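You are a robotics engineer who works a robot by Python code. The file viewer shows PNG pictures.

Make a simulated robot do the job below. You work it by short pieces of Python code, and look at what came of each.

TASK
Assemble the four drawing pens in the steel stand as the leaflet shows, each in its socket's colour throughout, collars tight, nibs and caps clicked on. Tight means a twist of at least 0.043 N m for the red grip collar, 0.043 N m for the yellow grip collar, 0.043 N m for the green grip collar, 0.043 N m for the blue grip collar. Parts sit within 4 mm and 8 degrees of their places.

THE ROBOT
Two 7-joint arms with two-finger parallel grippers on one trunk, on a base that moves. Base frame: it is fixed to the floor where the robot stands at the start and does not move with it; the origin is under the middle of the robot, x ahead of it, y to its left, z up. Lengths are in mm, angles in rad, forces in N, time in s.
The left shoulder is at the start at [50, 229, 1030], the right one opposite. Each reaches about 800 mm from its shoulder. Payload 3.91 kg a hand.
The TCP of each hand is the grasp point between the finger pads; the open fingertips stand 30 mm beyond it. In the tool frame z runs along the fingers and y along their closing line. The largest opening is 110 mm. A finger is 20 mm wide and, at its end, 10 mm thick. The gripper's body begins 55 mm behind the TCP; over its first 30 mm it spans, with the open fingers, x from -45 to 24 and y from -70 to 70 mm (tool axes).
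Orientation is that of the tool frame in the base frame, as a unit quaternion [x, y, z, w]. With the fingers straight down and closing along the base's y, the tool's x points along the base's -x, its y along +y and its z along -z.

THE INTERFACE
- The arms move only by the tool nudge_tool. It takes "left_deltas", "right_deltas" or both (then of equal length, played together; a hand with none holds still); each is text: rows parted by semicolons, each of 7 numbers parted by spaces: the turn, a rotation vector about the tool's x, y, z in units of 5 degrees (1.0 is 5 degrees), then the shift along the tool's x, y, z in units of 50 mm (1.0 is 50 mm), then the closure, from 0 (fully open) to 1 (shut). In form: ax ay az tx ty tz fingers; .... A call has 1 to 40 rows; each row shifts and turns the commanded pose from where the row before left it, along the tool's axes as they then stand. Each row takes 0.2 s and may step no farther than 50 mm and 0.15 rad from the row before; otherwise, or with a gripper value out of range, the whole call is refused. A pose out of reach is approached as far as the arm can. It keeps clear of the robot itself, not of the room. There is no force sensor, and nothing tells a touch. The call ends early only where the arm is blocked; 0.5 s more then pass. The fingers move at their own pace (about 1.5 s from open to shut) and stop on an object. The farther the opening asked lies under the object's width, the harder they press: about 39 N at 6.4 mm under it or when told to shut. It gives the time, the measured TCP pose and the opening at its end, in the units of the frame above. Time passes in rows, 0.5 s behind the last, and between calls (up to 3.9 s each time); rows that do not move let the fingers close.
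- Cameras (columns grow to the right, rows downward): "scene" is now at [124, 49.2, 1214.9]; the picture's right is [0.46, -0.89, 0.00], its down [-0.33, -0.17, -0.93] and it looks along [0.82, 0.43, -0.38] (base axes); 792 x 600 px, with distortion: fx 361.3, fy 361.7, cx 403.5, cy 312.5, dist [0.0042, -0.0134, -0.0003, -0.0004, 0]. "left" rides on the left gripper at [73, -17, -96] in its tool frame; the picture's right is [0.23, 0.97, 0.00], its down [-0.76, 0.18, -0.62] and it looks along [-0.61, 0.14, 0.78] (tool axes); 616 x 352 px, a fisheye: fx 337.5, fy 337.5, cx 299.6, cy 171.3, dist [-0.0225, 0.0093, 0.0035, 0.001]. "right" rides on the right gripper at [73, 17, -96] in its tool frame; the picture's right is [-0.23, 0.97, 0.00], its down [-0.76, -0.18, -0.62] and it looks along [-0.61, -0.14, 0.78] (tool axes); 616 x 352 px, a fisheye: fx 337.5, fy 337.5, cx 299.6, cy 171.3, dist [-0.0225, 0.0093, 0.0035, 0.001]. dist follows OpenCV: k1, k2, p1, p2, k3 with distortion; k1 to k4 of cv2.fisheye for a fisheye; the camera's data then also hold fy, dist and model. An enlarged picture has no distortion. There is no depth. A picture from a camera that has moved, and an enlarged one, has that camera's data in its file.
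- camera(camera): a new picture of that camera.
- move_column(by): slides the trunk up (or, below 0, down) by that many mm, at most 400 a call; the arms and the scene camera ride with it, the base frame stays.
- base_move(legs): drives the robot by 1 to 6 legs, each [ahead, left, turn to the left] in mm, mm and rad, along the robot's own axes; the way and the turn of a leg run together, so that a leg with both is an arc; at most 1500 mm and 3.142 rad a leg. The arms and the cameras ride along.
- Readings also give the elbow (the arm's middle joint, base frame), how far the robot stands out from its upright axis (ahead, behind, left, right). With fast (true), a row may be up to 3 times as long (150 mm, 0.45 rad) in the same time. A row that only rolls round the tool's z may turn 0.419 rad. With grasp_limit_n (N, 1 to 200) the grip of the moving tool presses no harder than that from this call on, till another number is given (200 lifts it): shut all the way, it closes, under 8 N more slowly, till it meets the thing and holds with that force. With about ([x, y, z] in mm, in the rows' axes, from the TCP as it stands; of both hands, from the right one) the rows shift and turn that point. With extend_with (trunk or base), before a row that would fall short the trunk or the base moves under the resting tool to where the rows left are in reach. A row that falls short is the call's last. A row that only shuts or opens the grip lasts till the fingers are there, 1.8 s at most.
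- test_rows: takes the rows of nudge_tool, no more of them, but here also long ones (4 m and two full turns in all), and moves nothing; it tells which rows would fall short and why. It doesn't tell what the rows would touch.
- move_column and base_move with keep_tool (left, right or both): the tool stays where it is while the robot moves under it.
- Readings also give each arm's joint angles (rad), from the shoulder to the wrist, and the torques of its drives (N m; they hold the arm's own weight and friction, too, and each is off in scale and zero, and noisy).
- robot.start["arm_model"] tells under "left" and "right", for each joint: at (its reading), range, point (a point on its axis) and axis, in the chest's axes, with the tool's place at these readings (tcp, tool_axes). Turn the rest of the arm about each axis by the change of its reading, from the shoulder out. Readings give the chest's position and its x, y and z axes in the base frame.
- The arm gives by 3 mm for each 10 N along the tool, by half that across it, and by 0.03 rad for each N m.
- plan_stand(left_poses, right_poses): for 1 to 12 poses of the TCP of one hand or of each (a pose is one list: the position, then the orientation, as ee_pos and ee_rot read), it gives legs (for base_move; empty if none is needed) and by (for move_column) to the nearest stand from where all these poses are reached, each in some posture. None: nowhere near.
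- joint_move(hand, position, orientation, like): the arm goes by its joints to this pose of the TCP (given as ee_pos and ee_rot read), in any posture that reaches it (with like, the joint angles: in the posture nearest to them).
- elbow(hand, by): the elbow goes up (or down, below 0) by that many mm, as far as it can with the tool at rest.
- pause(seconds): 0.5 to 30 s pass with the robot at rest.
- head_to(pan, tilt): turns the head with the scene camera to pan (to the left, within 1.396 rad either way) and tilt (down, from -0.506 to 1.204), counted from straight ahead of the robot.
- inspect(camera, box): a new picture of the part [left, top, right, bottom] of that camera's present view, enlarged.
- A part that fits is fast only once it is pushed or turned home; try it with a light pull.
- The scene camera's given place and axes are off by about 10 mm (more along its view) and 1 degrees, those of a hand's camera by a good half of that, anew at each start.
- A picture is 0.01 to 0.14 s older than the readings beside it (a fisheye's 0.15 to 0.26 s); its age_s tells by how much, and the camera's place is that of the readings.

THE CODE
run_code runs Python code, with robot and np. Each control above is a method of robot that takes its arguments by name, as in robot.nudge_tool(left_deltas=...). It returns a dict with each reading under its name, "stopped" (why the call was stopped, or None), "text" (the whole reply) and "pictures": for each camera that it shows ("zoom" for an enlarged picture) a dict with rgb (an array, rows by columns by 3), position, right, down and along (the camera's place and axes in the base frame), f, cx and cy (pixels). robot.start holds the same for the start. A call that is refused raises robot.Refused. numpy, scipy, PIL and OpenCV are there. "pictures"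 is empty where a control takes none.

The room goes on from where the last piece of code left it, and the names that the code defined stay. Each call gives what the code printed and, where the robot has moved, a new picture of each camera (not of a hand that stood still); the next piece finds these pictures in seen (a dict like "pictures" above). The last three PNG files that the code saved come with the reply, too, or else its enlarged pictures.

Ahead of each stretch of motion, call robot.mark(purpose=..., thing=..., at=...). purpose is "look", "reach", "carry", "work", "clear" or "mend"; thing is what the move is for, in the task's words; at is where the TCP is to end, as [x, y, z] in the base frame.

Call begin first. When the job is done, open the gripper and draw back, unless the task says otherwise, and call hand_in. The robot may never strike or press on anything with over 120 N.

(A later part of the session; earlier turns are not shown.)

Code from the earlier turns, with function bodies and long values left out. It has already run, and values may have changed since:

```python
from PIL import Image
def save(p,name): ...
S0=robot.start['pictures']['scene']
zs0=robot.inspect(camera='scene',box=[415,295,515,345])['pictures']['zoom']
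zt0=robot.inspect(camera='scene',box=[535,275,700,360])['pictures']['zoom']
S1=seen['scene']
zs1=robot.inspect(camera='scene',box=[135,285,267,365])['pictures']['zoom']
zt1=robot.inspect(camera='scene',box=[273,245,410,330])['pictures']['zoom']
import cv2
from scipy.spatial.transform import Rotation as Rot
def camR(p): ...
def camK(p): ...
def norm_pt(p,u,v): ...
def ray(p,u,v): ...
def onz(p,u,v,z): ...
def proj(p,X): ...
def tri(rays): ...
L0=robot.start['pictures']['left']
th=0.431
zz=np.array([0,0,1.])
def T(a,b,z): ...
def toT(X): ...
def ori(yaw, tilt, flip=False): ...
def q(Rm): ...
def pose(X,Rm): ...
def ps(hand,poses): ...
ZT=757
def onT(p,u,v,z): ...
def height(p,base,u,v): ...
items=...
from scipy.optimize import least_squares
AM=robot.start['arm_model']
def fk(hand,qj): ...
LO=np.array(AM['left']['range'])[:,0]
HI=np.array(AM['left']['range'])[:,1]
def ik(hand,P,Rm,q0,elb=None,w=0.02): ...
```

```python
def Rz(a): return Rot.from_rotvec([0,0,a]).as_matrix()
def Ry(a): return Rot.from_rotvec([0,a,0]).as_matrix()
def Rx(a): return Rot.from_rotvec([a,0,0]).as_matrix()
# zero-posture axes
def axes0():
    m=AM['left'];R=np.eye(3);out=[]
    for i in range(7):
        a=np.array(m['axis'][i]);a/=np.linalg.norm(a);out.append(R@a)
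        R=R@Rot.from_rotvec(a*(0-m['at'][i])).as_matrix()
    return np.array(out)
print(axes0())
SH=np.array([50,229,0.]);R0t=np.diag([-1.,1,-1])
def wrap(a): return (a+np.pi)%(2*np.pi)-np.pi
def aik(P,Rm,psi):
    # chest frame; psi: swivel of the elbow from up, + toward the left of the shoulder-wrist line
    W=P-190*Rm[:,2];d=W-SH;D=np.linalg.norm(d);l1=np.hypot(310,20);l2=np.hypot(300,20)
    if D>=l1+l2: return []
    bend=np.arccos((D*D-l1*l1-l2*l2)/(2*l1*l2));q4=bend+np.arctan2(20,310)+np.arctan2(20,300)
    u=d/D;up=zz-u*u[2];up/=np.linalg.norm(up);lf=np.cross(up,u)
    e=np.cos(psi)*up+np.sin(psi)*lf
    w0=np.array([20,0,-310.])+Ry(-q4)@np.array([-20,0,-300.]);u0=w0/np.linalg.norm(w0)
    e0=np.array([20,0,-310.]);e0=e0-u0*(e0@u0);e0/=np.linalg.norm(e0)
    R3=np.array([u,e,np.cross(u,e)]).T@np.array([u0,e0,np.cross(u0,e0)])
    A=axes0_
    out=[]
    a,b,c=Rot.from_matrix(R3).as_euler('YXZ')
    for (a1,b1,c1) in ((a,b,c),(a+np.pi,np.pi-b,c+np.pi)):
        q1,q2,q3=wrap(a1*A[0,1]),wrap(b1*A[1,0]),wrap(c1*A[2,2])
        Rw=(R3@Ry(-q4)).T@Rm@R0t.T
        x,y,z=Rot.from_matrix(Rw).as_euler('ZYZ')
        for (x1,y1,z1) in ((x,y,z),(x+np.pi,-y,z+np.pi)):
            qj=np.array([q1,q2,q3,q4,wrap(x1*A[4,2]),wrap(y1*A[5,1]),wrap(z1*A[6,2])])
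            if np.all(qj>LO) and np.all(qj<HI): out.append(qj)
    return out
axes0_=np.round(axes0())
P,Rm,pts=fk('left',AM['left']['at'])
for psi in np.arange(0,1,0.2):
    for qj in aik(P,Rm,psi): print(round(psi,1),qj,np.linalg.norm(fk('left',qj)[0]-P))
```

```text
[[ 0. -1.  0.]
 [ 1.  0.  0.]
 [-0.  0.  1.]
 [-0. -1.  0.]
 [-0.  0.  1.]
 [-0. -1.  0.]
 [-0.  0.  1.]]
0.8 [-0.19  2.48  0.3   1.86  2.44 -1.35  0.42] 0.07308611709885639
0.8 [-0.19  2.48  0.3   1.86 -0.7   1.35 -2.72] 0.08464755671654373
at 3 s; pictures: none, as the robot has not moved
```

```python
def segdist(p,q_,pts):
    d=q_-p;t=np.clip((pts-p)@d/(d@d),0,1);return np.min(np.linalg.norm(pts-(p+t[:,None]*d),axis=1))
leaf=np.array([np.array([680,-555,757.])+s*np.array([140,0,285.])+np.array([0,-t,0]) for s in np.linspace(0,1,15) for t in np.linspace(0,450,20)])
def scan(base,delta,zc,X,tilt,yaw=None,flip=True,verbose=True):
    Rb=Rz(delta);C=np.array([base[0],base[1],zc]);S=C+Rb@SH
    if yaw is None: yaw=np.arctan2(X[1]-S[1],X[0]-S[0])
    Rm=ori(yaw,tilt,flip);P=np.array(X)-20*Rm[:,2]
    D=np.linalg.norm(P-190*Rm[:,2]-S);res=[]
    for psi in np.radians([-90,-60,-30,0,30,60,90,120,150,180]):
        for qj in aik(Rb.T@(P-C),Rb.T@Rm,psi):
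            pts=fk('left',qj)[2]@Rb.T+C
            cl=min(segdist(pts[1],pts[3],leaf),segdist(pts[3],pts[5],leaf))
            res.append((int(np.degrees(psi).round()),qj,cl))
    return D,yaw,res
for delta,a0 in ((-45,395),(-60,385),(-85,380),(-100,380)):
    d=np.radians(delta);b0=-390-(Rz(d)@SH)[1]
    print('== delta',delta,'base',a0,round(b0),'shoulder a',round(a0+(Rz(d)@SH)[0]))
    for nm,X,tl in (('nib4',(1220,-695,775),0.6),('nib1',(1030,-690,775),0.5),('sockR',(1120,-55,860),0.5),('sockB',(1120,-230,860),0.5)):
        D,yaw,res=scan((a0,b0),d,1030,X,tl)
        print(nm,round(D),round(np.degrees(yaw)))
        for r_ in res:
            if r_[1][5]<0 or True: print('   ',r_[0],r_[1],round(r_[2]))
```

```text
1.69  1.51 -0.89 -2.13] 248
    60 [ 0.88  2.23 -1.35  1.69 -1.64  0.89  1.01] 248
    90 [ 1.53  2.18 -1.51  1.69  1.21 -1.27 -2.23] 248
    90 [ 1.53  2.18 -1.51  1.69 -1.94  1.27  0.92] 248
    120 [-0.94  0.95  1.43  1.69  0.89 -1.62 -2.42] 248
    120 [-0.94  0.95  1.43  1.69 -2.26  1.62  0.72] 248
    120 [ 2.2   2.19 -1.71  1.69  0.89 -1.62 -2.42] 248
    120 [ 2.2   2.19 -1.71  1.69 -2.26  1.62  0.72] 248
    150 [-0.32  0.87  1.3   1.69  0.49 -1.87 -2.73] 241
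    150 [-0.32  0.87  1.3   1.69 -2.66  1.87  0.41] 241
    150 [ 2.82  2.28 -1.84  1.69  0.49 -1.87 -2.73] 241
    150 [ 2.82  2.28 -1.84  1.69 -2.66  1.87  0.41] 241
== delta -85 base 380 -360 shoulder a 612
nib4 567 -27
    -90 [ 1.42  0.57  1.72  0.9  -1.19 -0.92  2.55] 9
    -90 [ 1.42  0.57  1.72  0.9   1.96  0.92 -0.59] 9
    -60 [ 1.67  0.64  2.05  0.9  -1.62 -0.69  2.5 ] 3
    -60 [ 1.67  0.64  2.05  0.9   1.52  0.69 -0.64] 3
    -30 [ 1.9   0.77  2.37  0.9  -2.21 -0.48  2.64] 36
    -30 [ 1.9   0.77  2.37  0.9   0.93  0.48 -0.5 ] 36
    0 [-1.04  2.19 -0.44  0.9   0.    0.37  0.  ] 72
    30 [-0.93  1.98 -0.07  0.9   2.21 -0.48 -2.64] 107
    30 [-0.93  1.98 -0.07  0.9  -0.93  0.48  0.5 ] 107
    60 [ 2.01  1.38 -2.54  0.9   1.62 -0.69 -2.5 ] 134
    60 [ 2.01  1.38 -2.54  0.9  -1.52  0.69  0.64] 134
    60 [-1.13  1.76  0.6   0.9   1.62 -0.69 -2.5 ] 134
    60 [-1.13  1.76  0.6   0.9  -1.52  0.69  0.64] 134
    90 [ 0.69  1.4  -0.76  0.9   1.19 -0.92 -2.55] 148
    90 [ 0.69  1.4  -0.76  0.9  -1.96  0.92  0.59] 148
    120 [ 0.39  1.19  0.01  0.9   0.79 -1.11 -2.7 ] 143
    120 [ 0.39  1.19  0.01  0.9  -2.35  1.11  0.44] 143
    150 [ 0.48  0.98  0.4   0.9   0.4  -1.24 -2.91] 119
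    150 [ 0.48  0.98  0.4   0.9  -2.74  1.24  0.24] 119
nib1 419 -36
    -90 [ 1.46 -0.01  1.7   1.76 -1.02 -1.17  2.13] 8
    -90 [ 1.46 -0.01  1.7   1.76  2.13  1.17 -1.01] 8
    -60 [ 1.84  0.11  2.03  1.76 -1.23 -0.8   1.92] 13
    -60 [ 1.84  0.11  2.03  1.76  1.91  0.8  -1.22] 13
    -30 [ 2.18  0.33  2.3   1.76 -1.41 -0.41  1.74] 40
    -30 [ 2.18  0.33  2.3   1.76  1.73  0.41 -1.4 ] 40
    0 [ 2.48  0.62  2.5   1.76 -0.    0.    0.  ] 76
    0 [-0.67  2.52 -0.64  1.76 -0.    0.    0.  ] 76
    30 [-0.36  2.18 -0.51  1.76  1.41 -0.41 -1.74] 98
    30 [-0.36  2.18 -0.51  1.76 -1.73  0.41  1.4 ] 98
    60 [ 0.14  1.84 -0.63  1.76  1.23 -0.8  -1.92] 121
    60 [ 0.14  1.84 -0.63  1.76 -1.91  0.8   1.22] 121
    90 [-0.96  1.38  0.84  1.76  1.02 -1.17 -2.13] 139
    90 [-0.96  1.38  0.84  1.76 -2.13  1.17  1.01] 139
    90 [ 2.18  1.76 -2.3   1.76  1.02 -1.17 -2.13] 139
    90 [ 2.18  1.76 -2.3   1.76 -2.13  1.17  1.01] 139
    120 [-0.25  1.05  0.5   1.76  0.75 -1.49 -2.39] 144
    120 [-0.25  1.05  0.5   1.76 -2.39  1.49  0.75] 144
    150 [ 0.08  0.71  0.6   1.76  0.41 -1.72 -2.74] 135
    150 [ 0.08  0.71  0.6   1.76 -2.73  1.72  0.41] 135
sockR 508 33
    -90 [ 1.72  1.42  1.4   1.31 -1.26 -1.21  2.42] 166
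    -90 [ 1.72  1.42  1.4   1.31  1.88  1.21 -0.73] 166
    -60 [ 2.9   1.23  0.68  1.31 -1.66 -0.89  2.38] 184
    -60 [ 2.9   1.23  0.68  1.31  1.48  0.89 -0.77] 184
    -60 [-0.25  1.91 -2.46  1.31 -1.66 -0.89  2.38] 184
    -60 [-0.25  1.91 -2.46  1.31  1.48  0.89 -0.77] 184
    -30 [ 0.2   2.16 -2.45  1.31 -2.2  -0.58  2.54] 224
    -30 [ 0.2   2.16 -2.45  1.31  0.94  0.58 -0.6 ] 224
    0 [ 0.54  2.38 -2.29  1.31  0.    0.43  0.  ] 245
    30 [ 0.87  2.56 -2.07  1.31  2.2  -0.58 -2.54] 245
    30 [ 0.87  2.56 -2.07  1.31 -0.94  0.58  0.6 ] 245
    150 [-0.92  0.61  2.12  1.31  0.47 -1.69 -2.82] 245
    150 [-0.92  0.61  2.12  1.31 -2.68  1.69  0.32] 245
    150 [ 2.22  2.53 -1.03  1.31  0.47 -1.69 -2.82] 245
    150 [ 2.22  2.53 -1.03  1.31 -2.68  1.69  0.32] 245
sockB 432 17
    -90 [ 1.61  0.95  1.51  1.7  -1.2  -1.28  2.22] 55
    -90 [ 1.61  0.95  1.51  1.7   1.94  1.28 -0.92] 55
    -60 [ 2.25  0.9   1.35  1.7  -1.5  -0.89  2.12] 110
    -60 [ 2.25  0.9   1.35  1.7   1.64  0.89 -1.02] 110
    -60 [-0.89  2.24 -1.79  1.7  -1.5  -0.89  2.12] 110
    -60 [-0.89  2.24 -1.79  1.7   1.64  0.89 -1.02] 110
    -30 [ 2.82  0.8   1.28  1.7  -1.9  -0.49  2.2 ] 188
    -30 [ 2.82  0.8   1.28  1.7   1.24  0.49 -0.94] 188
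    -30 [-0.32  2.35 -1.87  1.7  -1.9  -0.49  2.2 ] 188
    -30 [-0.32  2.35 -1.87  1.7   1.24  0.49 -0.94] 188
    0 [ 0.18  2.46 -1.85  1.7   0.    0.23  0.  ] 241
    30 [ 0.65  2.55 -1.78  1.7   1.9  -0.49 -2.2 ] 245
    30 [ 0.65  2.55 -1.78  1.7  -1.24  0.49  0.94] 245
    120 [-1.15  0.56  1.73  1.7   0.89 -1.62 -2.42] 245
    120 [-1.15  0.56  1.73  1.7  -2.26  1.62  0.72] 245
    150 [-0.69  0.64  1.83  1.7   0.49 -1.88 -2.73] 239
    150 [-0.69  0.64  1.83  1.7  -2.65  1.88  0.41] 239
    150 [ 2.45  2.5  -1.31  1.7   0.49 -1.88 -2.73] 239
    150 [ 2.45  2.5  -1.31  1.7  -2.65  1.88  0.41] 239
== delta -100 base 380 -301 shoulder a 597
nib4 581 -26
    -90 [ 1.36  0.9   1.79  0.76 -1.24 -0.9   2.64] 10
    -90 [ 1.36  0.9   1.79  0.76  1.9   0.9  -0.51] 10
    -60 [ 1.66  0.96  2.04  0.76 -1.7  -0.7   2.61] 9
    -60 [ 1.66  0.96  2.04  0.76  1.44  0.7  -0.53] 9
    -30 [ 1.96  1.07  2.27  0.76 -2.31 -0.52  2.75] 25
    -30 [ 1.96  1.07  2.27  0.76  0.83  0.52 -0.39] 25
    0 [2.28 1.21 2.46 0.76 0.   0.44 0.  ] 61
    0 [-0.86  1.93 -0.68  0.76  0.    0.44  0.  ] 61
    30 [-0.46  1.78 -0.57  0.76  2.31 -0.52 -2.75] 94
    30 [-0.46  1.78 -0.57  0.76 -0.83  0.52  0.39] 94
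    60 [ 0.7   1.64 -1.24  0.76  1.7  -0.7  -2.61] 121
    60 [ 0.7   1.64 -1.24  0.76 -1.44  0.7   0.53] 121
    90 [-0.64  1.41  0.59  0.76  1.24 -0.9  -2.64] 135
    90 [-0.64  1.41  0.59  0.76 -1.9   0.9   0.51] 135
    90 [ 2.5   1.73 -2.55  0.76  1.24 -0.9  -2.64] 135
    90 [ 2.5   1.73 -2.55  0.76 -1.9   0.9   0.51] 135
    120 [-0.18  1.25  0.64  0.76  0.82 -1.06 -2.76] 130
    120 [-0.18  1.25  0.64  0.76 -2.32  1.06  0.38] 130
    120 [ 2.96  1.89 -2.51  0.76  0.82 -1.06 -2.76] 130
    120 [ 2.96  1.89 -2.51  0.76 -2.32  1.06  0.38] 130
    150 [ 0.15  1.1   0.82  0.76  0.41 -1.18 -2.94] 109
    150 [ 0.15  1.1   0.82  0.76 -2.73  1.18  0.21] 109
nib1 432 -35
    -90 [ 1.46  0.3   1.73  1.7  -1.03 -1.16  2.16] 9
    -90 [ 1.46  0.3   1.73  1.7   2.11  1.16 -0.98] 9
    -60 [ 1.85  0.4   1.95  1.7  -1.26 -0.8   1.96] 12
    -60 [ 1.85  0.4   1.95  1.7   1.88  0.8  -1.18] 12
    -30 [ 2.24  0.57  2.12  1.7  -1.49 -0.41  1.83] 36
    -30 [ 2.24  0.57  2.12  1.7   1.65  0.41 -1.31] 36
    0 [ 2.66  0.79  2.21  1.7  -0.    0.04  0.  ] 70
    0 [-0.49  2.35 -0.93  1.7  -0.    0.04  0.  ] 70
    30 [ 0.03  2.12 -0.99  1.7   1.49 -0.41 -1.83] 91
    30 [ 0.03  2.12 -0.99  1.7  -1.65  0.41  1.31] 91
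    60 [ 0.83  1.96 -1.36  1.7   1.26 -0.8  -1.96] 114
    60 [ 0.83  1.96 -1.36  1.7  -1.88  0.8   1.18] 114
    90 [ 1.84  1.99 -1.94  1.7   1.03 -1.16 -2.16] 133
    90 [ 1.84  1.99 -1.94  1.7  -2.11  1.16  0.98] 133
    120 [-0.61  0.95  0.95  1.7   0.75 -1.47 -2.41] 139
    120 [-0.61  0.95  0.95  1.7  -2.39  1.47  0.73] 139
    120 [ 2.53  2.19 -2.19  1.7   0.75 -1.47 -2.41] 139
    120 [ 2.53  2.19 -2.19  1.7  -2.39  1.47  0.73] 139
    150 [-0.14  0.72  0.95  1.7   0.41 -1.69 -2.75] 129
    150 [-0.14  0.72  0.95  1.7  -2.73  1.69  0.39] 129
sockR 521 33
    -90 [ 1.41  1.71  1.72  1.23 -1.28 -1.19  2.46] 171
    -90 [ 1.41  1.71  1.72  1.23  1.86  1.19 -0.68] 171
    150 [-1.03  0.44  2.29  1.23  0.46 -1.66 -2.84] 254
    150 [-1.03  0.44  2.29  1.23 -2.68  1.66  0.3 ] 254
sockB 447 17
    -90 [ 1.64  1.24  1.48  1.63 -1.21 -1.26  2.25] 55
    -90 [ 1.64  1.24  1.48  1.63  1.93  1.26 -0.89] 55
    -60 [ 2.57  1.1   0.98  1.63 -1.53 -0.88  2.16] 111
    -60 [ 2.57  1.1   0.98  1.63  1.61  0.88 -0.98] 111
    -60 [-0.57  2.04 -2.16  1.63 -1.53 -0.88  2.16] 111
    -60 [-0.57  2.04 -2.16  1.63  1.61  0.88 -0.98] 111
    -30 [-0.02  2.27 -2.26  1.63 -1.97 -0.5   2.27] 191
    -30 [-0.02  2.27 -2.26  1.63  1.18  0.5  -0.87] 191
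    0 [ 0.39  2.5  -2.17  1.63  0.    0.27  0.  ] 247
    150 [-0.82  0.49  2.05  1.63  0.48 -1.84 -2.75] 246
    150 [-0.82  0.49  2.05  1.63 -2.66  1.84  0.39] 246
at 3 s; pictures: none, as the robot has not moved
```

```python
for delta,a0 in ((-70,382),(-80,380)):
    d=np.radians(delta);b0=-345-(Rz(d)@SH)[1]
    print('== delta',delta,'base',a0,round(b0),'shoulder a',round(a0+(Rz(d)@SH)[0]))
    for nm,X,tl in (('nib4',(1220,-695,775),0.6),('nib1',(1030,-690,775),0.3),('barY',(1030,-425,825),0.3),('barG',(1220,-425,825),0.3),('sockR',(1120,-55,860),0.3),('sockR',(1120,-55,860),0.),('sockB',(1120,-230,860),0.3)):
        D,yaw,res=scan((a0,b0),d,1030,X,tl)
        print(nm,round(D),round(np.degrees(yaw)))
        for r_ in res:
            if r_[1][5]>0 and r_[1][1]>1.57 and 0<=r_[0]<=90: print('   ',r_[0],r_[1],round(r_[2]))
Rr=ori(np.radians(80),0,True)
for psi in (0,0.3,0.6):
    print(psi,aik(np.array([130,620,0.]),Rr,psi))
```

```text
== delta -70 base 382 -376 shoulder a 614
nib4 587 -30
nib1 481 -40
    30 [-0.84  2.37  0.05  1.46 -0.97  0.59  0.66] 113
    60 [-1.02  2.05  0.59  1.46 -1.49  0.92  0.83] 135
barY 361 -11
    30 [ 0.09  2.37 -0.91  2.01 -1.24  0.53  1.02] 206
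    60 [ 0.68  2.12 -1.08  2.01 -1.59  0.97  1.12] 206
    90 [ 1.59  2.01 -1.6   2.01 -1.84  1.41  1.05] 206
barG 549 -8
    0 [-0.7   2.25 -0.75  1.04  0.    0.73  0.  ] 201
    30 [-0.42  2.05 -0.52  1.04 -0.71  0.82  0.35] 237
    60 [-0.11  1.81 -0.35  1.04 -1.27  1.04  0.53] 256
    90 [ 1.79  1.6  -1.79  1.04 -1.73  1.31  0.55] 259
sockR 522 30
    0 [ 0.22  2.25 -1.85  1.23  0.    0.7   0.  ] 276
    30 [ 0.66  2.32 -1.75  1.23 -0.73  0.82  0.41] 276
    60 [ 1.08  2.35 -1.62  1.23 -1.28  1.07  0.61] 276
    90 [ 1.5   2.35 -1.49  1.23 -1.71  1.38  0.64] 276
sockR 584 30
    0 [ 0.36  2.03 -1.97  0.73  0.    1.27  0.  ] 276
    30 [ 0.73  2.09 -1.8   0.73 -0.54  1.32  0.19] 276
    60 [ 1.09  2.11 -1.62  0.73 -1.06  1.45  0.32] 276
    90 [ 1.44  2.1  -1.44  0.73 -1.55  1.63  0.37] 276
sockB 458 13
    0 [-0.11  2.42 -1.4   1.58  0.    0.53  0.  ] 269
    30 [ 0.38  2.35 -1.37  1.58 -0.86  0.7   0.6 ] 276
    60 [ 0.91  2.28 -1.39  1.58 -1.37  1.03  0.81] 276
    90 [ 1.49  2.22 -1.46  1.58 -1.74  1.41  0.82] 276
== delta -80 base 380 -336 shoulder a 614
nib4 587 -30
nib1 481 -40
    30 [-0.71  2.25 -0.14  1.46 -0.97  0.59  0.66] 113
    60 [-0.77  1.91  0.32  1.46 -1.49  0.92  0.83] 134
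barY 361 -11
    30 [ 0.26  2.4  -1.15  2.01 -1.24  0.53  1.02] 206
    60 [ 0.86  2.25 -1.3   2.01 -1.59  0.97  1.12] 206
    90 [ 1.58  2.19 -1.59  2.01 -1.84  1.41  1.05] 206
barG 549 -8
    0 [-0.5   2.15 -0.99  1.04  0.    0.73  0.  ] 201
    30 [-0.07  2.   -0.91  1.04 -0.71  0.82  0.35] 237
    60 [ 0.54  1.85 -1.02  1.04 -1.27  1.04  0.53] 256
    90 [ 1.6   1.78 -1.61  1.04 -1.73  1.31  0.55] 259
sockR 522 30
    0 [ 0.41  2.3  -2.1   1.23  0.    0.71  0.  ] 276
    30 [ 0.78  2.43 -1.93  1.23 -0.73  0.82  0.41] 276
    60 [ 1.15  2.51 -1.72  1.23 -1.28  1.07  0.61] 276
    90 [ 1.51  2.52 -1.5   1.23 -1.71  1.38  0.64] 276
sockR 584 30
    0 [ 0.64  2.11 -2.29  0.73  0.    1.27  0.  ] 276
    30 [ 0.91  2.21 -2.02  0.73 -0.54  1.32  0.19] 276
    60 [ 1.19  2.27 -1.75  0.73 -1.05  1.45  0.32] 276
    90 [ 1.47  2.28 -1.47  0.73 -1.55  1.63  0.37] 276
sockB 458 13
    0 [ 0.04  2.41 -1.64  1.58  0.    0.53  0.  ] 269
    30 [ 0.53  2.43 -1.58  1.58 -0.86  0.7   0.6 ] 276
    60 [ 1.02  2.42 -1.53  1.58 -1.37  1.03  0.81] 276
    90 [ 1.51  2.4  -1.48  1.58 -1.74  1.41  0.82] 276
0 []
0.3 []
0.6 []
at 3 s; pictures: none, as the robot has not moved
```

```python
Rr=ori(np.radians(70),0.45,True);Pr=np.array([180,680,990.])
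sol=[s for s in aik(Pr-np.array([0,0,1030.8]),Rr,1.35) if s[5]>0 and s[0]>0];print(sol)
robot.mark(purpose='reach',thing='barrels on the tray (ready posture)',at=Pr.tolist())
try:
    r=robot.joint_move(hand='left',position=Pr.tolist(),orientation=q(Rr).tolist(),like=sol[0].tolist())
    print(r['text'])
except robot.Refused as e: print('refused',e)
```

```text
[array([ 1.02,  2.33, -1.02,  1.81, -1.52,  1.29,  0.85])]
clock: 8.2
left_ee_pos: [179.3, 679.5, 989.8]
left_ee_rot: [0.798, 0.56, 0.182, -0.127]
left_opening: 109.8
left_joint angles: [0.981, 2.347, -1.019, 1.808, -1.489, 1.264, 0.848]
left_joint torques: [-2.04, 6.21, 5.48, -1.72, -0.37, -0.33, 0.11]
left_elbow: [-113.4, 464.0, 1152.0]
right_ee_pos: [289.2, -342.0, 1033.1]
right_ee_rot: [0.0, 1.0, 0.0, -0.001]
right_opening: 109.9
right_joint angles: [0.091, 1.918, 0.45, 2.14, -0.972, 1.801, -2.435]
right_joint torques: [4.86, 8.04, 3.91, -3.15, 0.04, 0.05, -0.11]
right_elbow: [59.1, -519.2, 1142.2]
trunk travel left (down, up): [-250.0, 253.0]
robot x, y, heading: [-1.2, -3.1, -0.002]
stands out: [337.0, 295.0, 724.0, 590.0]
chest position: [-0.1, 0.2, 1029.8]
chest axes: [[1.0, 0.0, -0.0001], [0.0, 1.0, -0.0001], [0.0001, 0.0001, 1.0]]
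head pan, tilt: [0.351, 1.201]
at 8 s; pictures: scene, left
```

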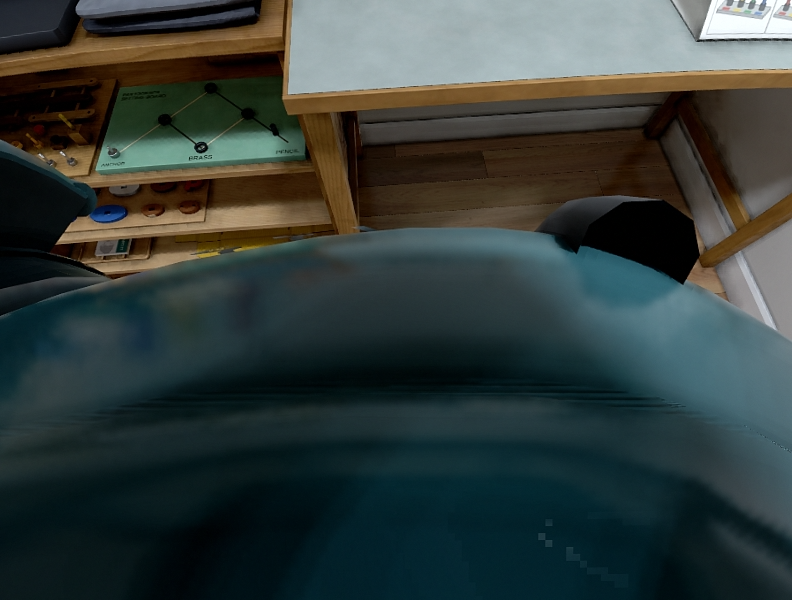

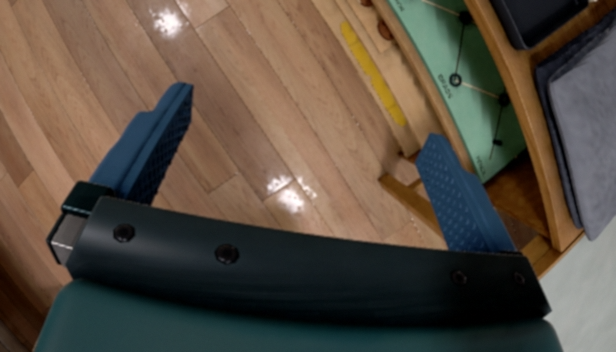

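```python
robot.mark(purpose='reach',thing='parts tray and steel stand',at=T(951,-307,990).tolist())
robot.head_to(pan=1.25,tilt=0.42)
r=robot.base_move(legs=[[454,-69,-0.791]])
print(r['text']);ST1=r
print(toT(np.array(r['chest position'])),toT(np.array(r['left_ee_pos'])))
```

```text
clock: 12.8
left_ee_pos: [985.1, 138.3, 990.1]
left_ee_rot: [0.95, 0.219, 0.217, -0.049]
left_opening: 109.8
left_joint angles: [0.979, 2.347, -1.019, 1.808, -1.489, 1.264, 0.85]
left_joint torques: [-1.3, 6.17, 5.13, -2.22, -0.25, -0.32, 0.02]
left_elbow: [620.3, 183.9, 1152.7]
right_ee_pos: [352.7, -674.0, 1033.4]
right_ee_rot: [0.374, 0.927, 0.0, -0.001]
right_opening: 109.9
right_joint angles: [0.089, 1.918, 0.45, 2.14, -0.972, 1.801, -2.435]
right_joint torques: [4.91, 7.89, 3.87, -2.81, -0.03, 0.01, -0.1]
right_elbow: [63.7, -640.3, 1138.2]
trunk travel left (down, up): [-249.0, 254.0]
robot x, y, heading: [382.6, -227.5, -0.767]
stands out: [337.0, 295.0, 723.0, 590.0]
chest position: [382.1, -227.9, 1029.1]
chest axes: [[0.7195, -0.6945, -0.0002], [0.6945, 0.7195, 0.0], [0.0001, -0.0001, 1.0]]
head pan, tilt: [1.25, 0.421]
[ 251.94 -366.69 1029.1 ] [ 952.79 -285.9   990.1 ]
at 13 s; pictures: scene, right, left
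```

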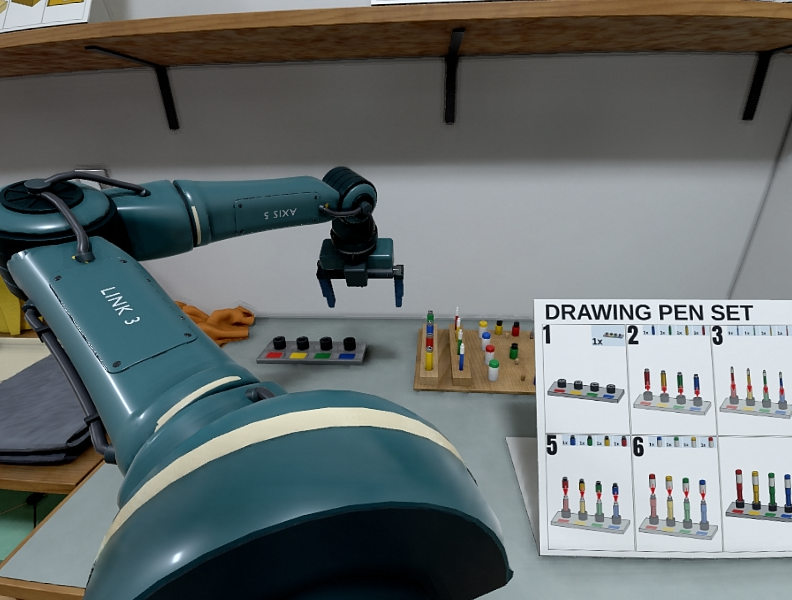

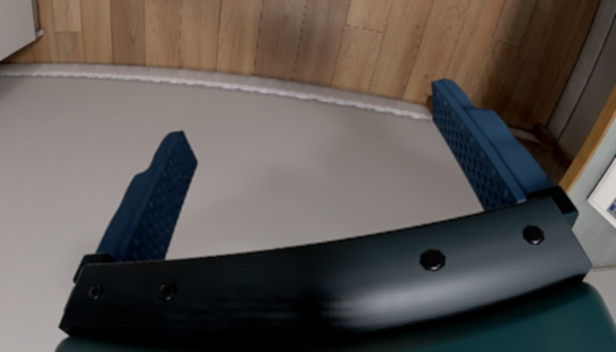

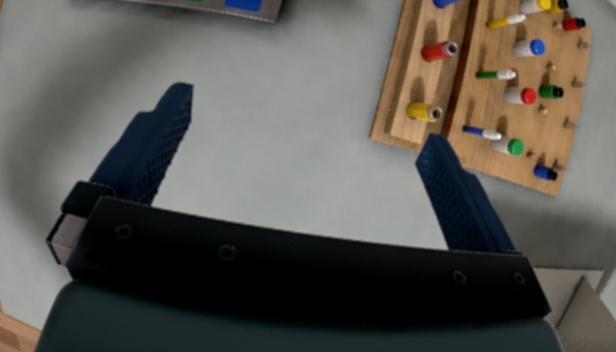

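```python
S3=seen['scene'];L3=seen['left']
zs3=robot.inspect(camera='scene',box=[248,305,380,400])['pictures']['zoom']
zt3=robot.inspect(camera='scene',box=[408,298,540,398])['pictures']['zoom']
zl3=robot.inspect(camera='scene',box=[530,295,790,560])['pictures']['zoom']
save(zs3,'a.png');save(zt3,'b.png');save(zl3,'c.png')
import pickle
print(robot.__dict__.keys() if hasattr(robot,'__dict__') else dir(robot))
```

```text
dict_keys(['_n', 'start', '_answer'])
at 13 s; pictures: a.png, b.png, c.png
```

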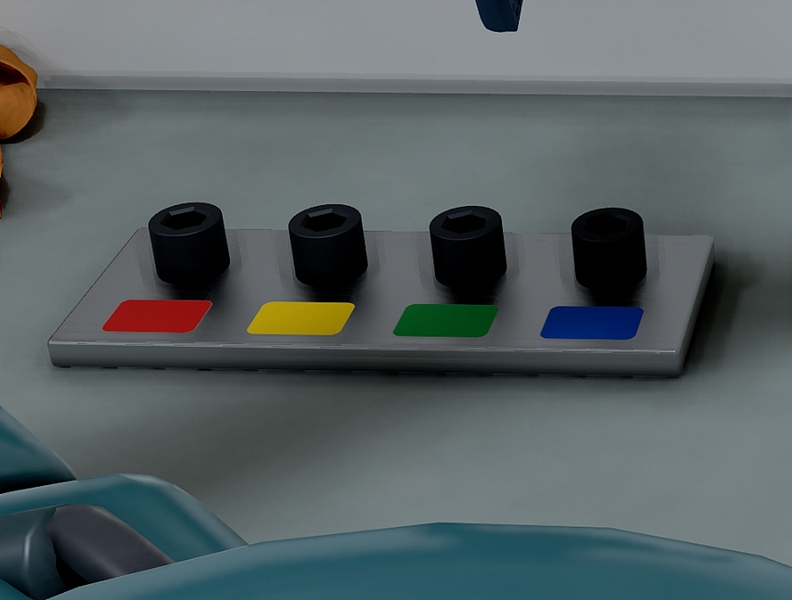

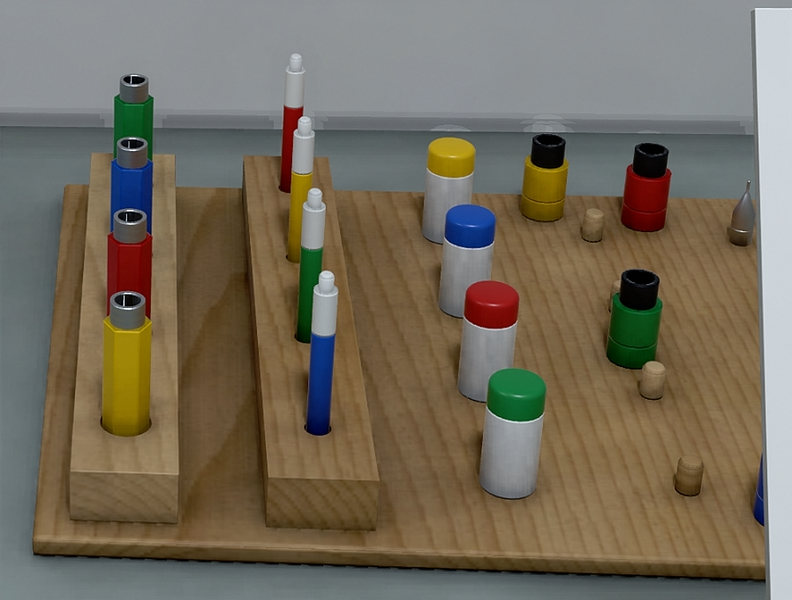

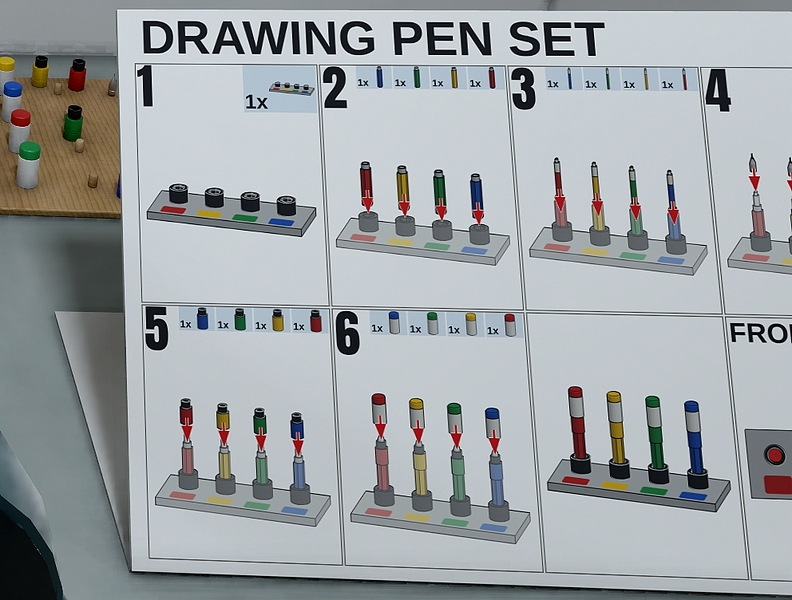

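```python
lt3=robot.inspect(camera='left',box=[360,0,616,200])['pictures']['zoom']
lt3b=robot.inspect(camera='left',box=[385,30,505,140])['pictures']['zoom']
ls3=robot.inspect(camera='left',box=[130,0,300,100])['pictures']['zoom']
save(lt3,'a.png');save(lt3b,'b.png');save(ls3,'c.png')
for p in (lt3,lt3b,ls3,L3): print({k:v for k,v in p.items() if k!='rgb'},p['rgb'].shape)
print(repr(L3['right'].tolist()),repr(L3['position'].tolist()))
```

```text
{'position': array([ 997.5,  162.8, 1109.4]), 'right': array([ 0.61, -0.79,  0.1 ]), 'down': array([-0.78, -0.58,  0.23]), 'along': array([-0.12, -0.22, -0.97]), 'f': 428.7, 'cx': -77.9, 'cy': 468.5, 'age_s': 0.22} (616, 616, 3)
{'position': array([ 997.5,  162.8, 1109.4]), 'right': array([ 0.61, -0.79,  0.1 ]), 'down': array([-0.78, -0.58,  0.23]), 'along': array([-0.12, -0.22, -0.97]), 'f': 1229.9, 'cx': -319.5, 'cy': 688.1, 'age_s': 0.22} (616, 616, 3)
{'position': array([ 997.5,  162.8, 1109.4]), 'right': array([ 0.61, -0.79,  0.1 ]), 'down': array([-0.78, -0.58,  0.23]), 'along': array([-0.12, -0.22, -0.97]), 'f': 995.5, 'cx': 614.5, 'cy': 725.0, 'age_s': 0.22} (616, 616, 3)
{'position': array([ 997.5,  162.8, 1109.4]), 'right': array([ 0.61, -0.79,  0.1 ]), 'down': array([-0.78, -0.58,  0.23]), 'along': array([-0.12, -0.22, -0.97]), 'f': 337.5, 'cx': 299.6, 'cy': 171.3, 'fy': 337.5, 'dist': array([-0.02,  0.01,  0.  ,  0.  ]), 'model': 'fisheye', 'age_s': 0.22} (352, 616, 3)
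[0.6104, -0.7859, 0.0987] [997.5, 162.8, 1109.4]
at 13 s; pictures: a.png, b.png, c.png
```

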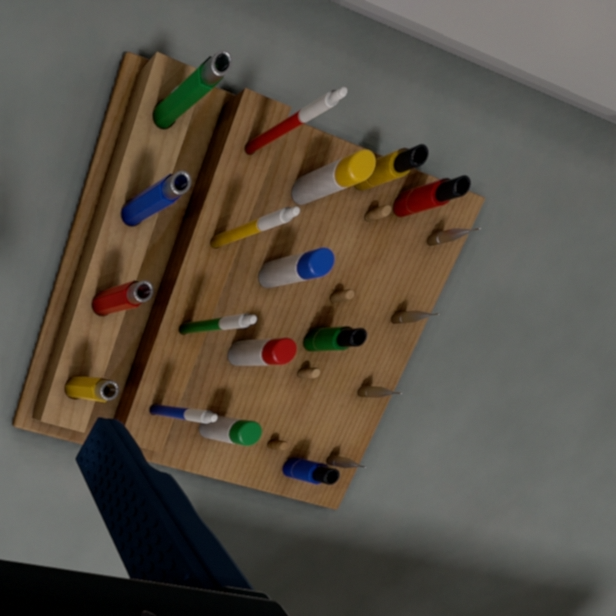

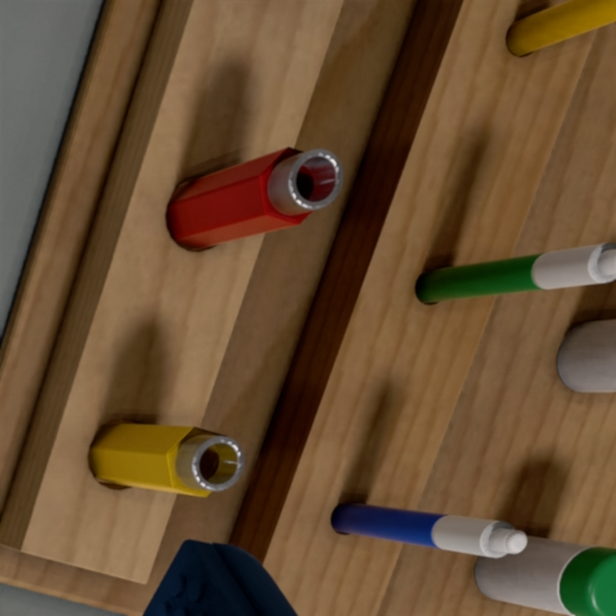

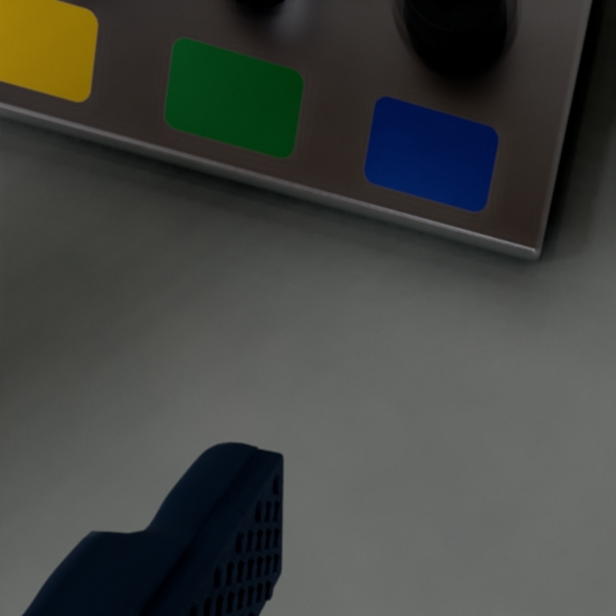

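```python
names='barG barB barR barY carR carY carG carB capY capB capR capG colY colR colG colB nib4 nib3 nib2 nib1'.split()
OBS=[]
def addobs(p,cam,d):
    for k,v in d.items():
        if v is not None: OBS.append((p,cam,k,np.array(v,float)))
addobs(zt0,'s',dict(zip(names,[(92,184.5),(124,218),(157,255),(196,297),(202,168),(239,201),(280,237),(327,277),(297,228),(339,263),(386,303),(438,347),(351,226),(422,231),(466,297),(622,373),(492,249),(544,286),(603,327),(669,372)])))
addobs(zt1,'s',dict(zip(names,[(86,192),(124,224),(166,257),(213,293),(200,148),(242,176),(289,207),(338,240),(319,193),(364,222),(413,254),(465,287),(371,179),(439,169),(487,229),(628,270),(505,173),(555,199),(609,227),(667,258)])))
addobs(zt3,'s',dict(zip(names,[(134,80),(132,144),(130,216),(127,300),(296,57),(305,120),(315,192),(327,275),(452,147),(471,215),(492,292),(517,381),(549,140),(651,149),(641,276),None,(749,179),None,None,None])))
addobs(lt3,'l',dict(zip(names,[(222,62),(180,183),(143,291),(109,391),(344,92),(297,211),(253,320),(213,418),(364,164),(322,262),(284,350),(250,432),(421,154),(463,185),(359,337),(332,476),(480,228),(437,314),(402,393),(364,465)])))
lab='labR labY labG labB'.split();sk='skR skY skG skB'.split()
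addobs(zs0,'s',dict(zip(lab+sk,[(166,357),(323,358.5),(481,360),(640,361),(163,262),(316,263),(469,264),(624,264)])))
addobs(zs1,'s',dict(zip(lab+sk,[(172,367),(328,326),(474,288),(610,252),(146,283),(300,247),(444,212),(579,180)])))
addobs(zs3,'s',dict(zip(lab+sk,[(157,316),(301,318),(446,320),(592,322),(185,217),(325,219),(466,221),(608,222)])))
addobs(ls3,'l',dict(labG=(234,98),labB=(432,154)))
addobs(zt0,'s',dict(trFL=(143,447),trFR=(759,458),trBL=(13,263)));addobs(zt1,'s',dict(trFL=(205,471),trFR=(753,319),trBL=(30,302)));addobs(zt3,'s',dict(trFL=(34,541),trBL=(66,185)));addobs(lt3,'l',dict(trFL=(16,424),trFR=(336,509),trBL=(126,52)))
addobs(S0,'s',dict(lfTL=(708,265),lfBL=(723,436),tFL=(347,458)));addobs(S1,'s',dict(lfTL=(388,221),lfBL=(429,349),tFL=(60,541)));addobs(S3,'s',dict(lfTL=(534,299),lfBL=(540,556)));addobs(L0,'l',dict(tFL=(323,90)))
def corr(p,e):
    R=camR(p);u,_,vt=np.linalg.svd(R);R=u@vt
    R2=R@Rot.from_rotvec(e[3:]).as_matrix();d=dict(p)
    d['position']=np.array(p['position'])+R@e[:3];d['right'],d['down'],d['along']=R2.T;return d
def BA(OBS):
    keys=sorted({o[2] for o in OBS});X0=np.array([tri([ray(o[0],*o[3]) for o in OBS if o[2]==k])[0] for k in keys])
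    grp={}
    for i,k in enumerate(keys):
        if k[:3] in('bar','car','cap','col','nib','lab') or k[:2] in('sk','tr'): grp.setdefault(k[:3] if k[:2] not in('sk','tr') else k[:2],[]).append(i)
    views={}
    for o in OBS: views.setdefault(id(o[0]),(o[0],o[1],[],[]));views[id(o[0])][2].append(keys.index(o[2]));views[id(o[0])][3].append(o[3])
    def f(x):
        E={'s':x[:6],'l':x[6:12]};X=x[12:].reshape(-1,3);r=[]
        for p,c,ii,uv in views.values():
            r.append((proj(corr(p,E[c]),X[ii])-np.array(uv)).ravel()/max(1.,p['f']/1000))
        for g in grp.values(): r.append((X[g,2]-X[g,2].mean())/0.3)
        r+= [x[:3]/8,x[3:6]/0.015,x[6:9]/4,x[9:12]/0.008]
        return np.concatenate(r)
    s=least_squares(f,np.concatenate([np.zeros(12),X0.ravel()]),loss='soft_l1',x_scale='jac')
    return s,keys
s,keys=BA(OBS);print(s.x[:3],np.degrees(s.x[3:6]),s.x[6:9],np.degrees(s.x[9:12]),np.sqrt(np.mean(s.fun**2)))
PT=dict(zip(keys,s.x[12:].reshape(-1,3)));Es=s.x[:6].copy();El=s.x[6:12].copy()
for k in keys: print(k,toT(PT[k]))
```

```text
[-3.06  9.69 -4.09] [-0.1   0.04  0.97] [-7.02 -1.64  6.44] [ 0.18 -0.44  0.36] 0.40061747928957997
barB [1110.31 -407.43  842.75]
barG [1170.88 -409.69  842.76]
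barR [1050.81 -405.32  842.75]
barY [ 990.37 -403.3   842.79]
capB [1106.28 -537.58  815.14]
capG [ 987.09 -533.25  815.07]
capR [1046.67 -535.27  815.06]
capY [1167.07 -540.14  815.11]
carB [ 988.25 -468.22  854.57]
carG [1048.08 -470.51  854.59]
carR [1168.21 -474.84  854.59]
carY [1108.53 -472.85  854.58]
colB [ 969.39 -620.09  808.91]
colG [1070.15 -593.98  808.98]
colR [1178.73 -623.83  808.94]
colY [1187.21 -583.68  808.95]
labB [1060.84 -219.11  779.56]
labG [1061.32 -163.03  779.56]
labR [1062.62  -51.31  779.53]
labY [1062.06 -107.31  779.53]
lfBL [ 635.3  -525.46  770.35]
lfTL [ 782.37 -525.49 1032.85]
nib1 [ 982.64 -653.07  802.73]
nib2 [1042.49 -655.88  802.84]
nib3 [1101.39 -656.41  802.8 ]
nib4 [1162.16 -659.46  802.83]
skB [1100.73 -219.6   800.51]
skG [1101.02 -163.57  800.51]
skR [1102.51  -51.41  800.55]
skY [1101.56 -107.56  800.53]
tFL [570.09 111.97 772.99]
trBL [1210.65 -381.43  773.46]
trFL [ 953.4  -373.21  773.29]
trFR [ 941.93 -680.86  773.45]
at 13 s; pictures: none, as the robot has not moved
```

```python
C=np.array(ST1['chest position']);hd=np.arctan2(ST1['chest axes'][0][1],ST1['chest axes'][0][0]);print(hd)
def ps2(poses):
    r=robot.plan_stand(left_poses=poses);lg=r.get('legs')
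    if not lg: return lg,r.get('by')
    B=C+Rz(hd)@np.array([lg[0][0],lg[0][1],0]);return toT(B)[:2],lg,r.get('by')
for b in (-200,-300,-400,-500):
  for a in (1140,1165,1185,1200):
    print(a,b,ps2([pose(T(a,b,840),ori(th,0,True))]))
# table front edge from the calibrated views
for p,pts in ((S0,[(347,458),(500,462),(790,468)]),(S1,[(60,541),(608,293)]),(S3,[(5,582),(80,592)])):
    print([toT(onz(corr(p,Es),u,v,770)) for u,v in pts])
print([toT(onz(corr(S3,Es),u,v,770)) for u,v in [(300,318),(480,320),(506,437)]])
```

```text
-0.7677196658478693
1140 -200 (array([ 364.41, -242.29]), [[-75.0, 150.0, 0.0], [0.0, 0.0, -0.262]], 0.0)
1165 -200 (array([ 364.41, -242.29]), [[-75.0, 150.0, 0.0], [0.0, 0.0, -0.262]], 0.0)
1185 -200 (None, None)
1200 -200 (None, None)
1140 -300 (array([ 364.41, -242.29]), [[-75.0, 150.0, 0.0], [0.0, 0.0, -0.262]], 0.0)
1165 -300 (array([ 364.41, -242.29]), [[-75.0, 150.0, 0.0], [0.0, 0.0, -0.262]], 0.0)
1185 -300 (None, None)
1200 -300 (None, None)
1140 -400 (array([ 349.08, -409.29]), [[75.0, 75.0, 0.0]], 0.0)
1165 -400 (None, None)
1185 -400 (None, None)
1200 -400 (None, None)
1140 -500 (array([ 349.08, -409.29]), [[75.0, 75.0, 0.0], [0.0, 0.0, -0.262]], 0.0)
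1165 -500 (None, None)
1185 -500 (None, None)
1200 -500 (None, None)
[array([573.72, 112.37, 770.  ]), array([ 571.38, -132.21,  770.  ]), array([ 564.12, -576.68,  770.  ])]
[array([573.73, 113.  , 770.  ]), array([  549.  , -1156.74,   770.  ])]
[array([574.56,  83.39, 770.  ]), array([573.5 , -13.92, 770.  ])]
[array([1282.99,  -42.04,  770.  ]), array([1275.62, -550.88,  770.  ]), array([ 826.86, -527.08,  770.  ])]
at 13 s; pictures: scene
```

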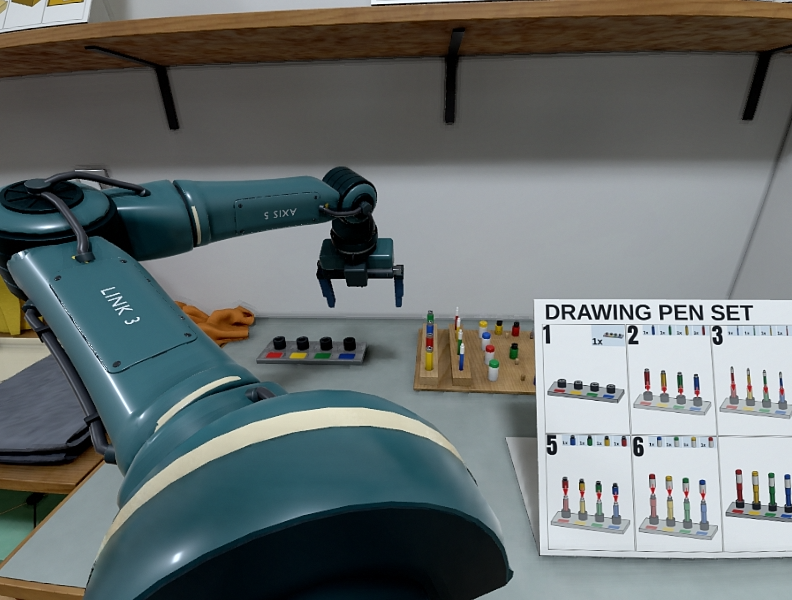

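```python
robot.mark(purpose='reach',thing='parts tray and steel stand',at=T(1068,-344,990).tolist())
r=robot.base_move(legs=[[15.3,114,-0.11]])
print(r['text']);ST2=r
print(toT(np.array(r['chest position'])),toT(np.array(r['left_ee_pos'])))
```

```text
clock: 14.5
left_ee_pos: [1113.4, 138.8, 989.9]
left_ee_rot: [0.96, 0.168, 0.22, -0.037]
left_opening: 109.8
left_joint angles: [0.979, 2.347, -1.019, 1.808, -1.487, 1.264, 0.848]
left_joint torques: [-1.33, 6.28, 5.35, -1.92, -0.29, -0.32, 0.03]
left_elbow: [755.9, 225.0, 1151.8]
right_ee_pos: [399.7, -600.6, 1033.5]
right_ee_rot: [0.424, 0.906, 0.0, 0.0]
right_opening: 109.9
right_joint angles: [0.089, 1.918, 0.45, 2.14, -0.972, 1.801, -2.435]
right_joint torques: [4.99, 7.24, 4.03, -2.91, 0.02, 0.0, -0.13]
right_elbow: [115.7, -535.3, 1144.3]
trunk travel left (down, up): [-249.0, 254.0]
robot x, y, heading: [474.6, -157.8, -0.873]
stands out: [337.0, 295.0, 723.0, 590.0]
chest position: [475.2, -159.0, 1029.6]
chest axes: [[0.6414, -0.7672, 0.0], [0.7672, 0.6414, 0.0005], [-0.0004, -0.0003, 1.0]]
head pan, tilt: [1.25, 0.421]
[ 365.32 -342.99 1029.6 ] [1069.57 -339.05  989.9 ]
at 15 s; pictures: scene, right, left
```

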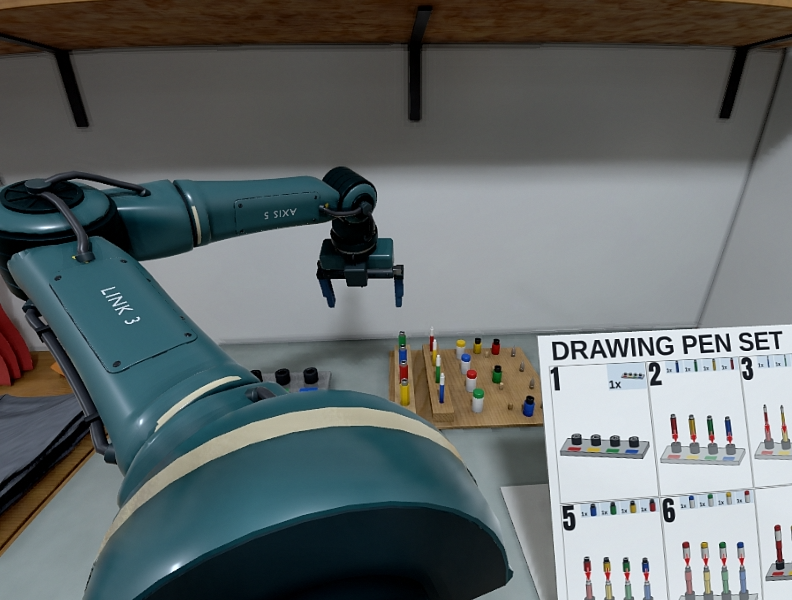

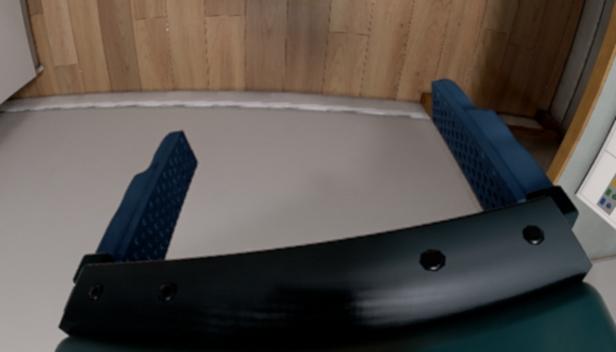

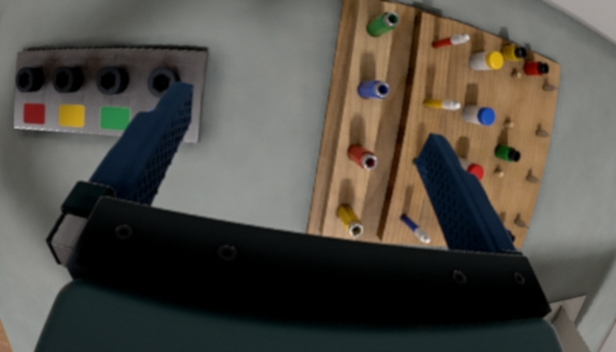

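```python
from PIL import ImageDraw
S4=seen['scene'];L4=seen['left']
PT={k:toT(v) for k,v in PT.items()}   # from now on in table axes (a,b,z)
RT=Rz(th)
def W(X): return np.atleast_2d(np.array(X,float))@RT.T
def tcam(p,e=None):
    d=corr(p,np.zeros(6) if e is None else e)
    for k in('position','right','down','along'): d[k]=RT.T@np.array(d[k])
    return d
def zoom(cam,X,full,w=None):
    e=El if cam=='left' else Es
    u,v=proj(tcam(full,e),X)[0]
    Wd,Hd=(616,352) if cam=='left' else (792,600)
    w=w or (104 if cam=='left' else 132); h=w if cam=='left' else w*600/792
    l=int(round(np.clip(u-w/2,0,Wd-w)));t=int(round(np.clip(v-h/2,0,Hd-h)))
    p=robot.inspect(camera=cam,box=[l,t,l+int(w),t+int(h)])['pictures']['zoom'];p['cam']=cam
    return p
def cc(p): return tcam(p,El if p.get('cam','left')=='left' else Es)
def rect(p,c,half=20,n=400,e=None):
    # top view on the plane z=c[2]; up = +a, left = +b
    g=(np.arange(n)-(n-1)/2)*2*half/n
    A,B=np.meshgrid(c[0]-g,c[1]-g,indexing='ij')
    X=np.stack([A.ravel(),B.ravel(),np.full(A.size,c[2])],1)
    uv=fproj(cc(p) if e is None else tcam(p,e),X).astype('float32').reshape(n,n,2)
    return cv2.remap(np.asarray(p['rgb']).astype('uint8'),uv[...,0],uv[...,1],cv2.INTER_CUBIC)
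def fproj(p,X):
    if 'dist' in p: return proj(p,X)
    c=(np.atleast_2d(X)-p['position'])@camR(p);return c[:,:2]/c[:,2:]*p['f']+np.array([p['cx'],p['cy']])
def gam(im,g): return (255*(im/255.)**g).astype('uint8')
def sheet(ims,name,cols=None):
    cols=cols or len(ims);h=max(i.shape[0] for i in ims);w=max(i.shape[1] for i in ims);rows=-(-len(ims)//cols)
    o=np.zeros((rows*h,cols*w,3),'uint8')
    for k,i in enumerate(ims): o[k//cols*h:k//cols*h+i.shape[0],k%cols*w:k%cols*w+i.shape[1]]=i
    Image.fromarray(o).save(name)
V4={k:zoom('left',PT[k],L4) for k in ['skR','skY','skG','skB','barG','barB','barR','barY','carR','carY','carB','capY','capB','colY','colR','colG','nib4','nib3','nib2','nib1','labR','labG']}
sheet([gam(rect(V4[k],PT[k]),0.5) for k in sk],'a.png',2)
sheet([gam(rect(V4[k],PT[k]),0.8) for k in names[:4]],'b.png',2)
sheet([V4[k]['rgb'] for k in ('skG','barB','nib3','colR')],'c.png',2)
print(V4['skG']['f'],V4['barB']['f'])
```

```text
1150.9 1702.2
at 15 s; pictures: a.png, b.png, c.png
```

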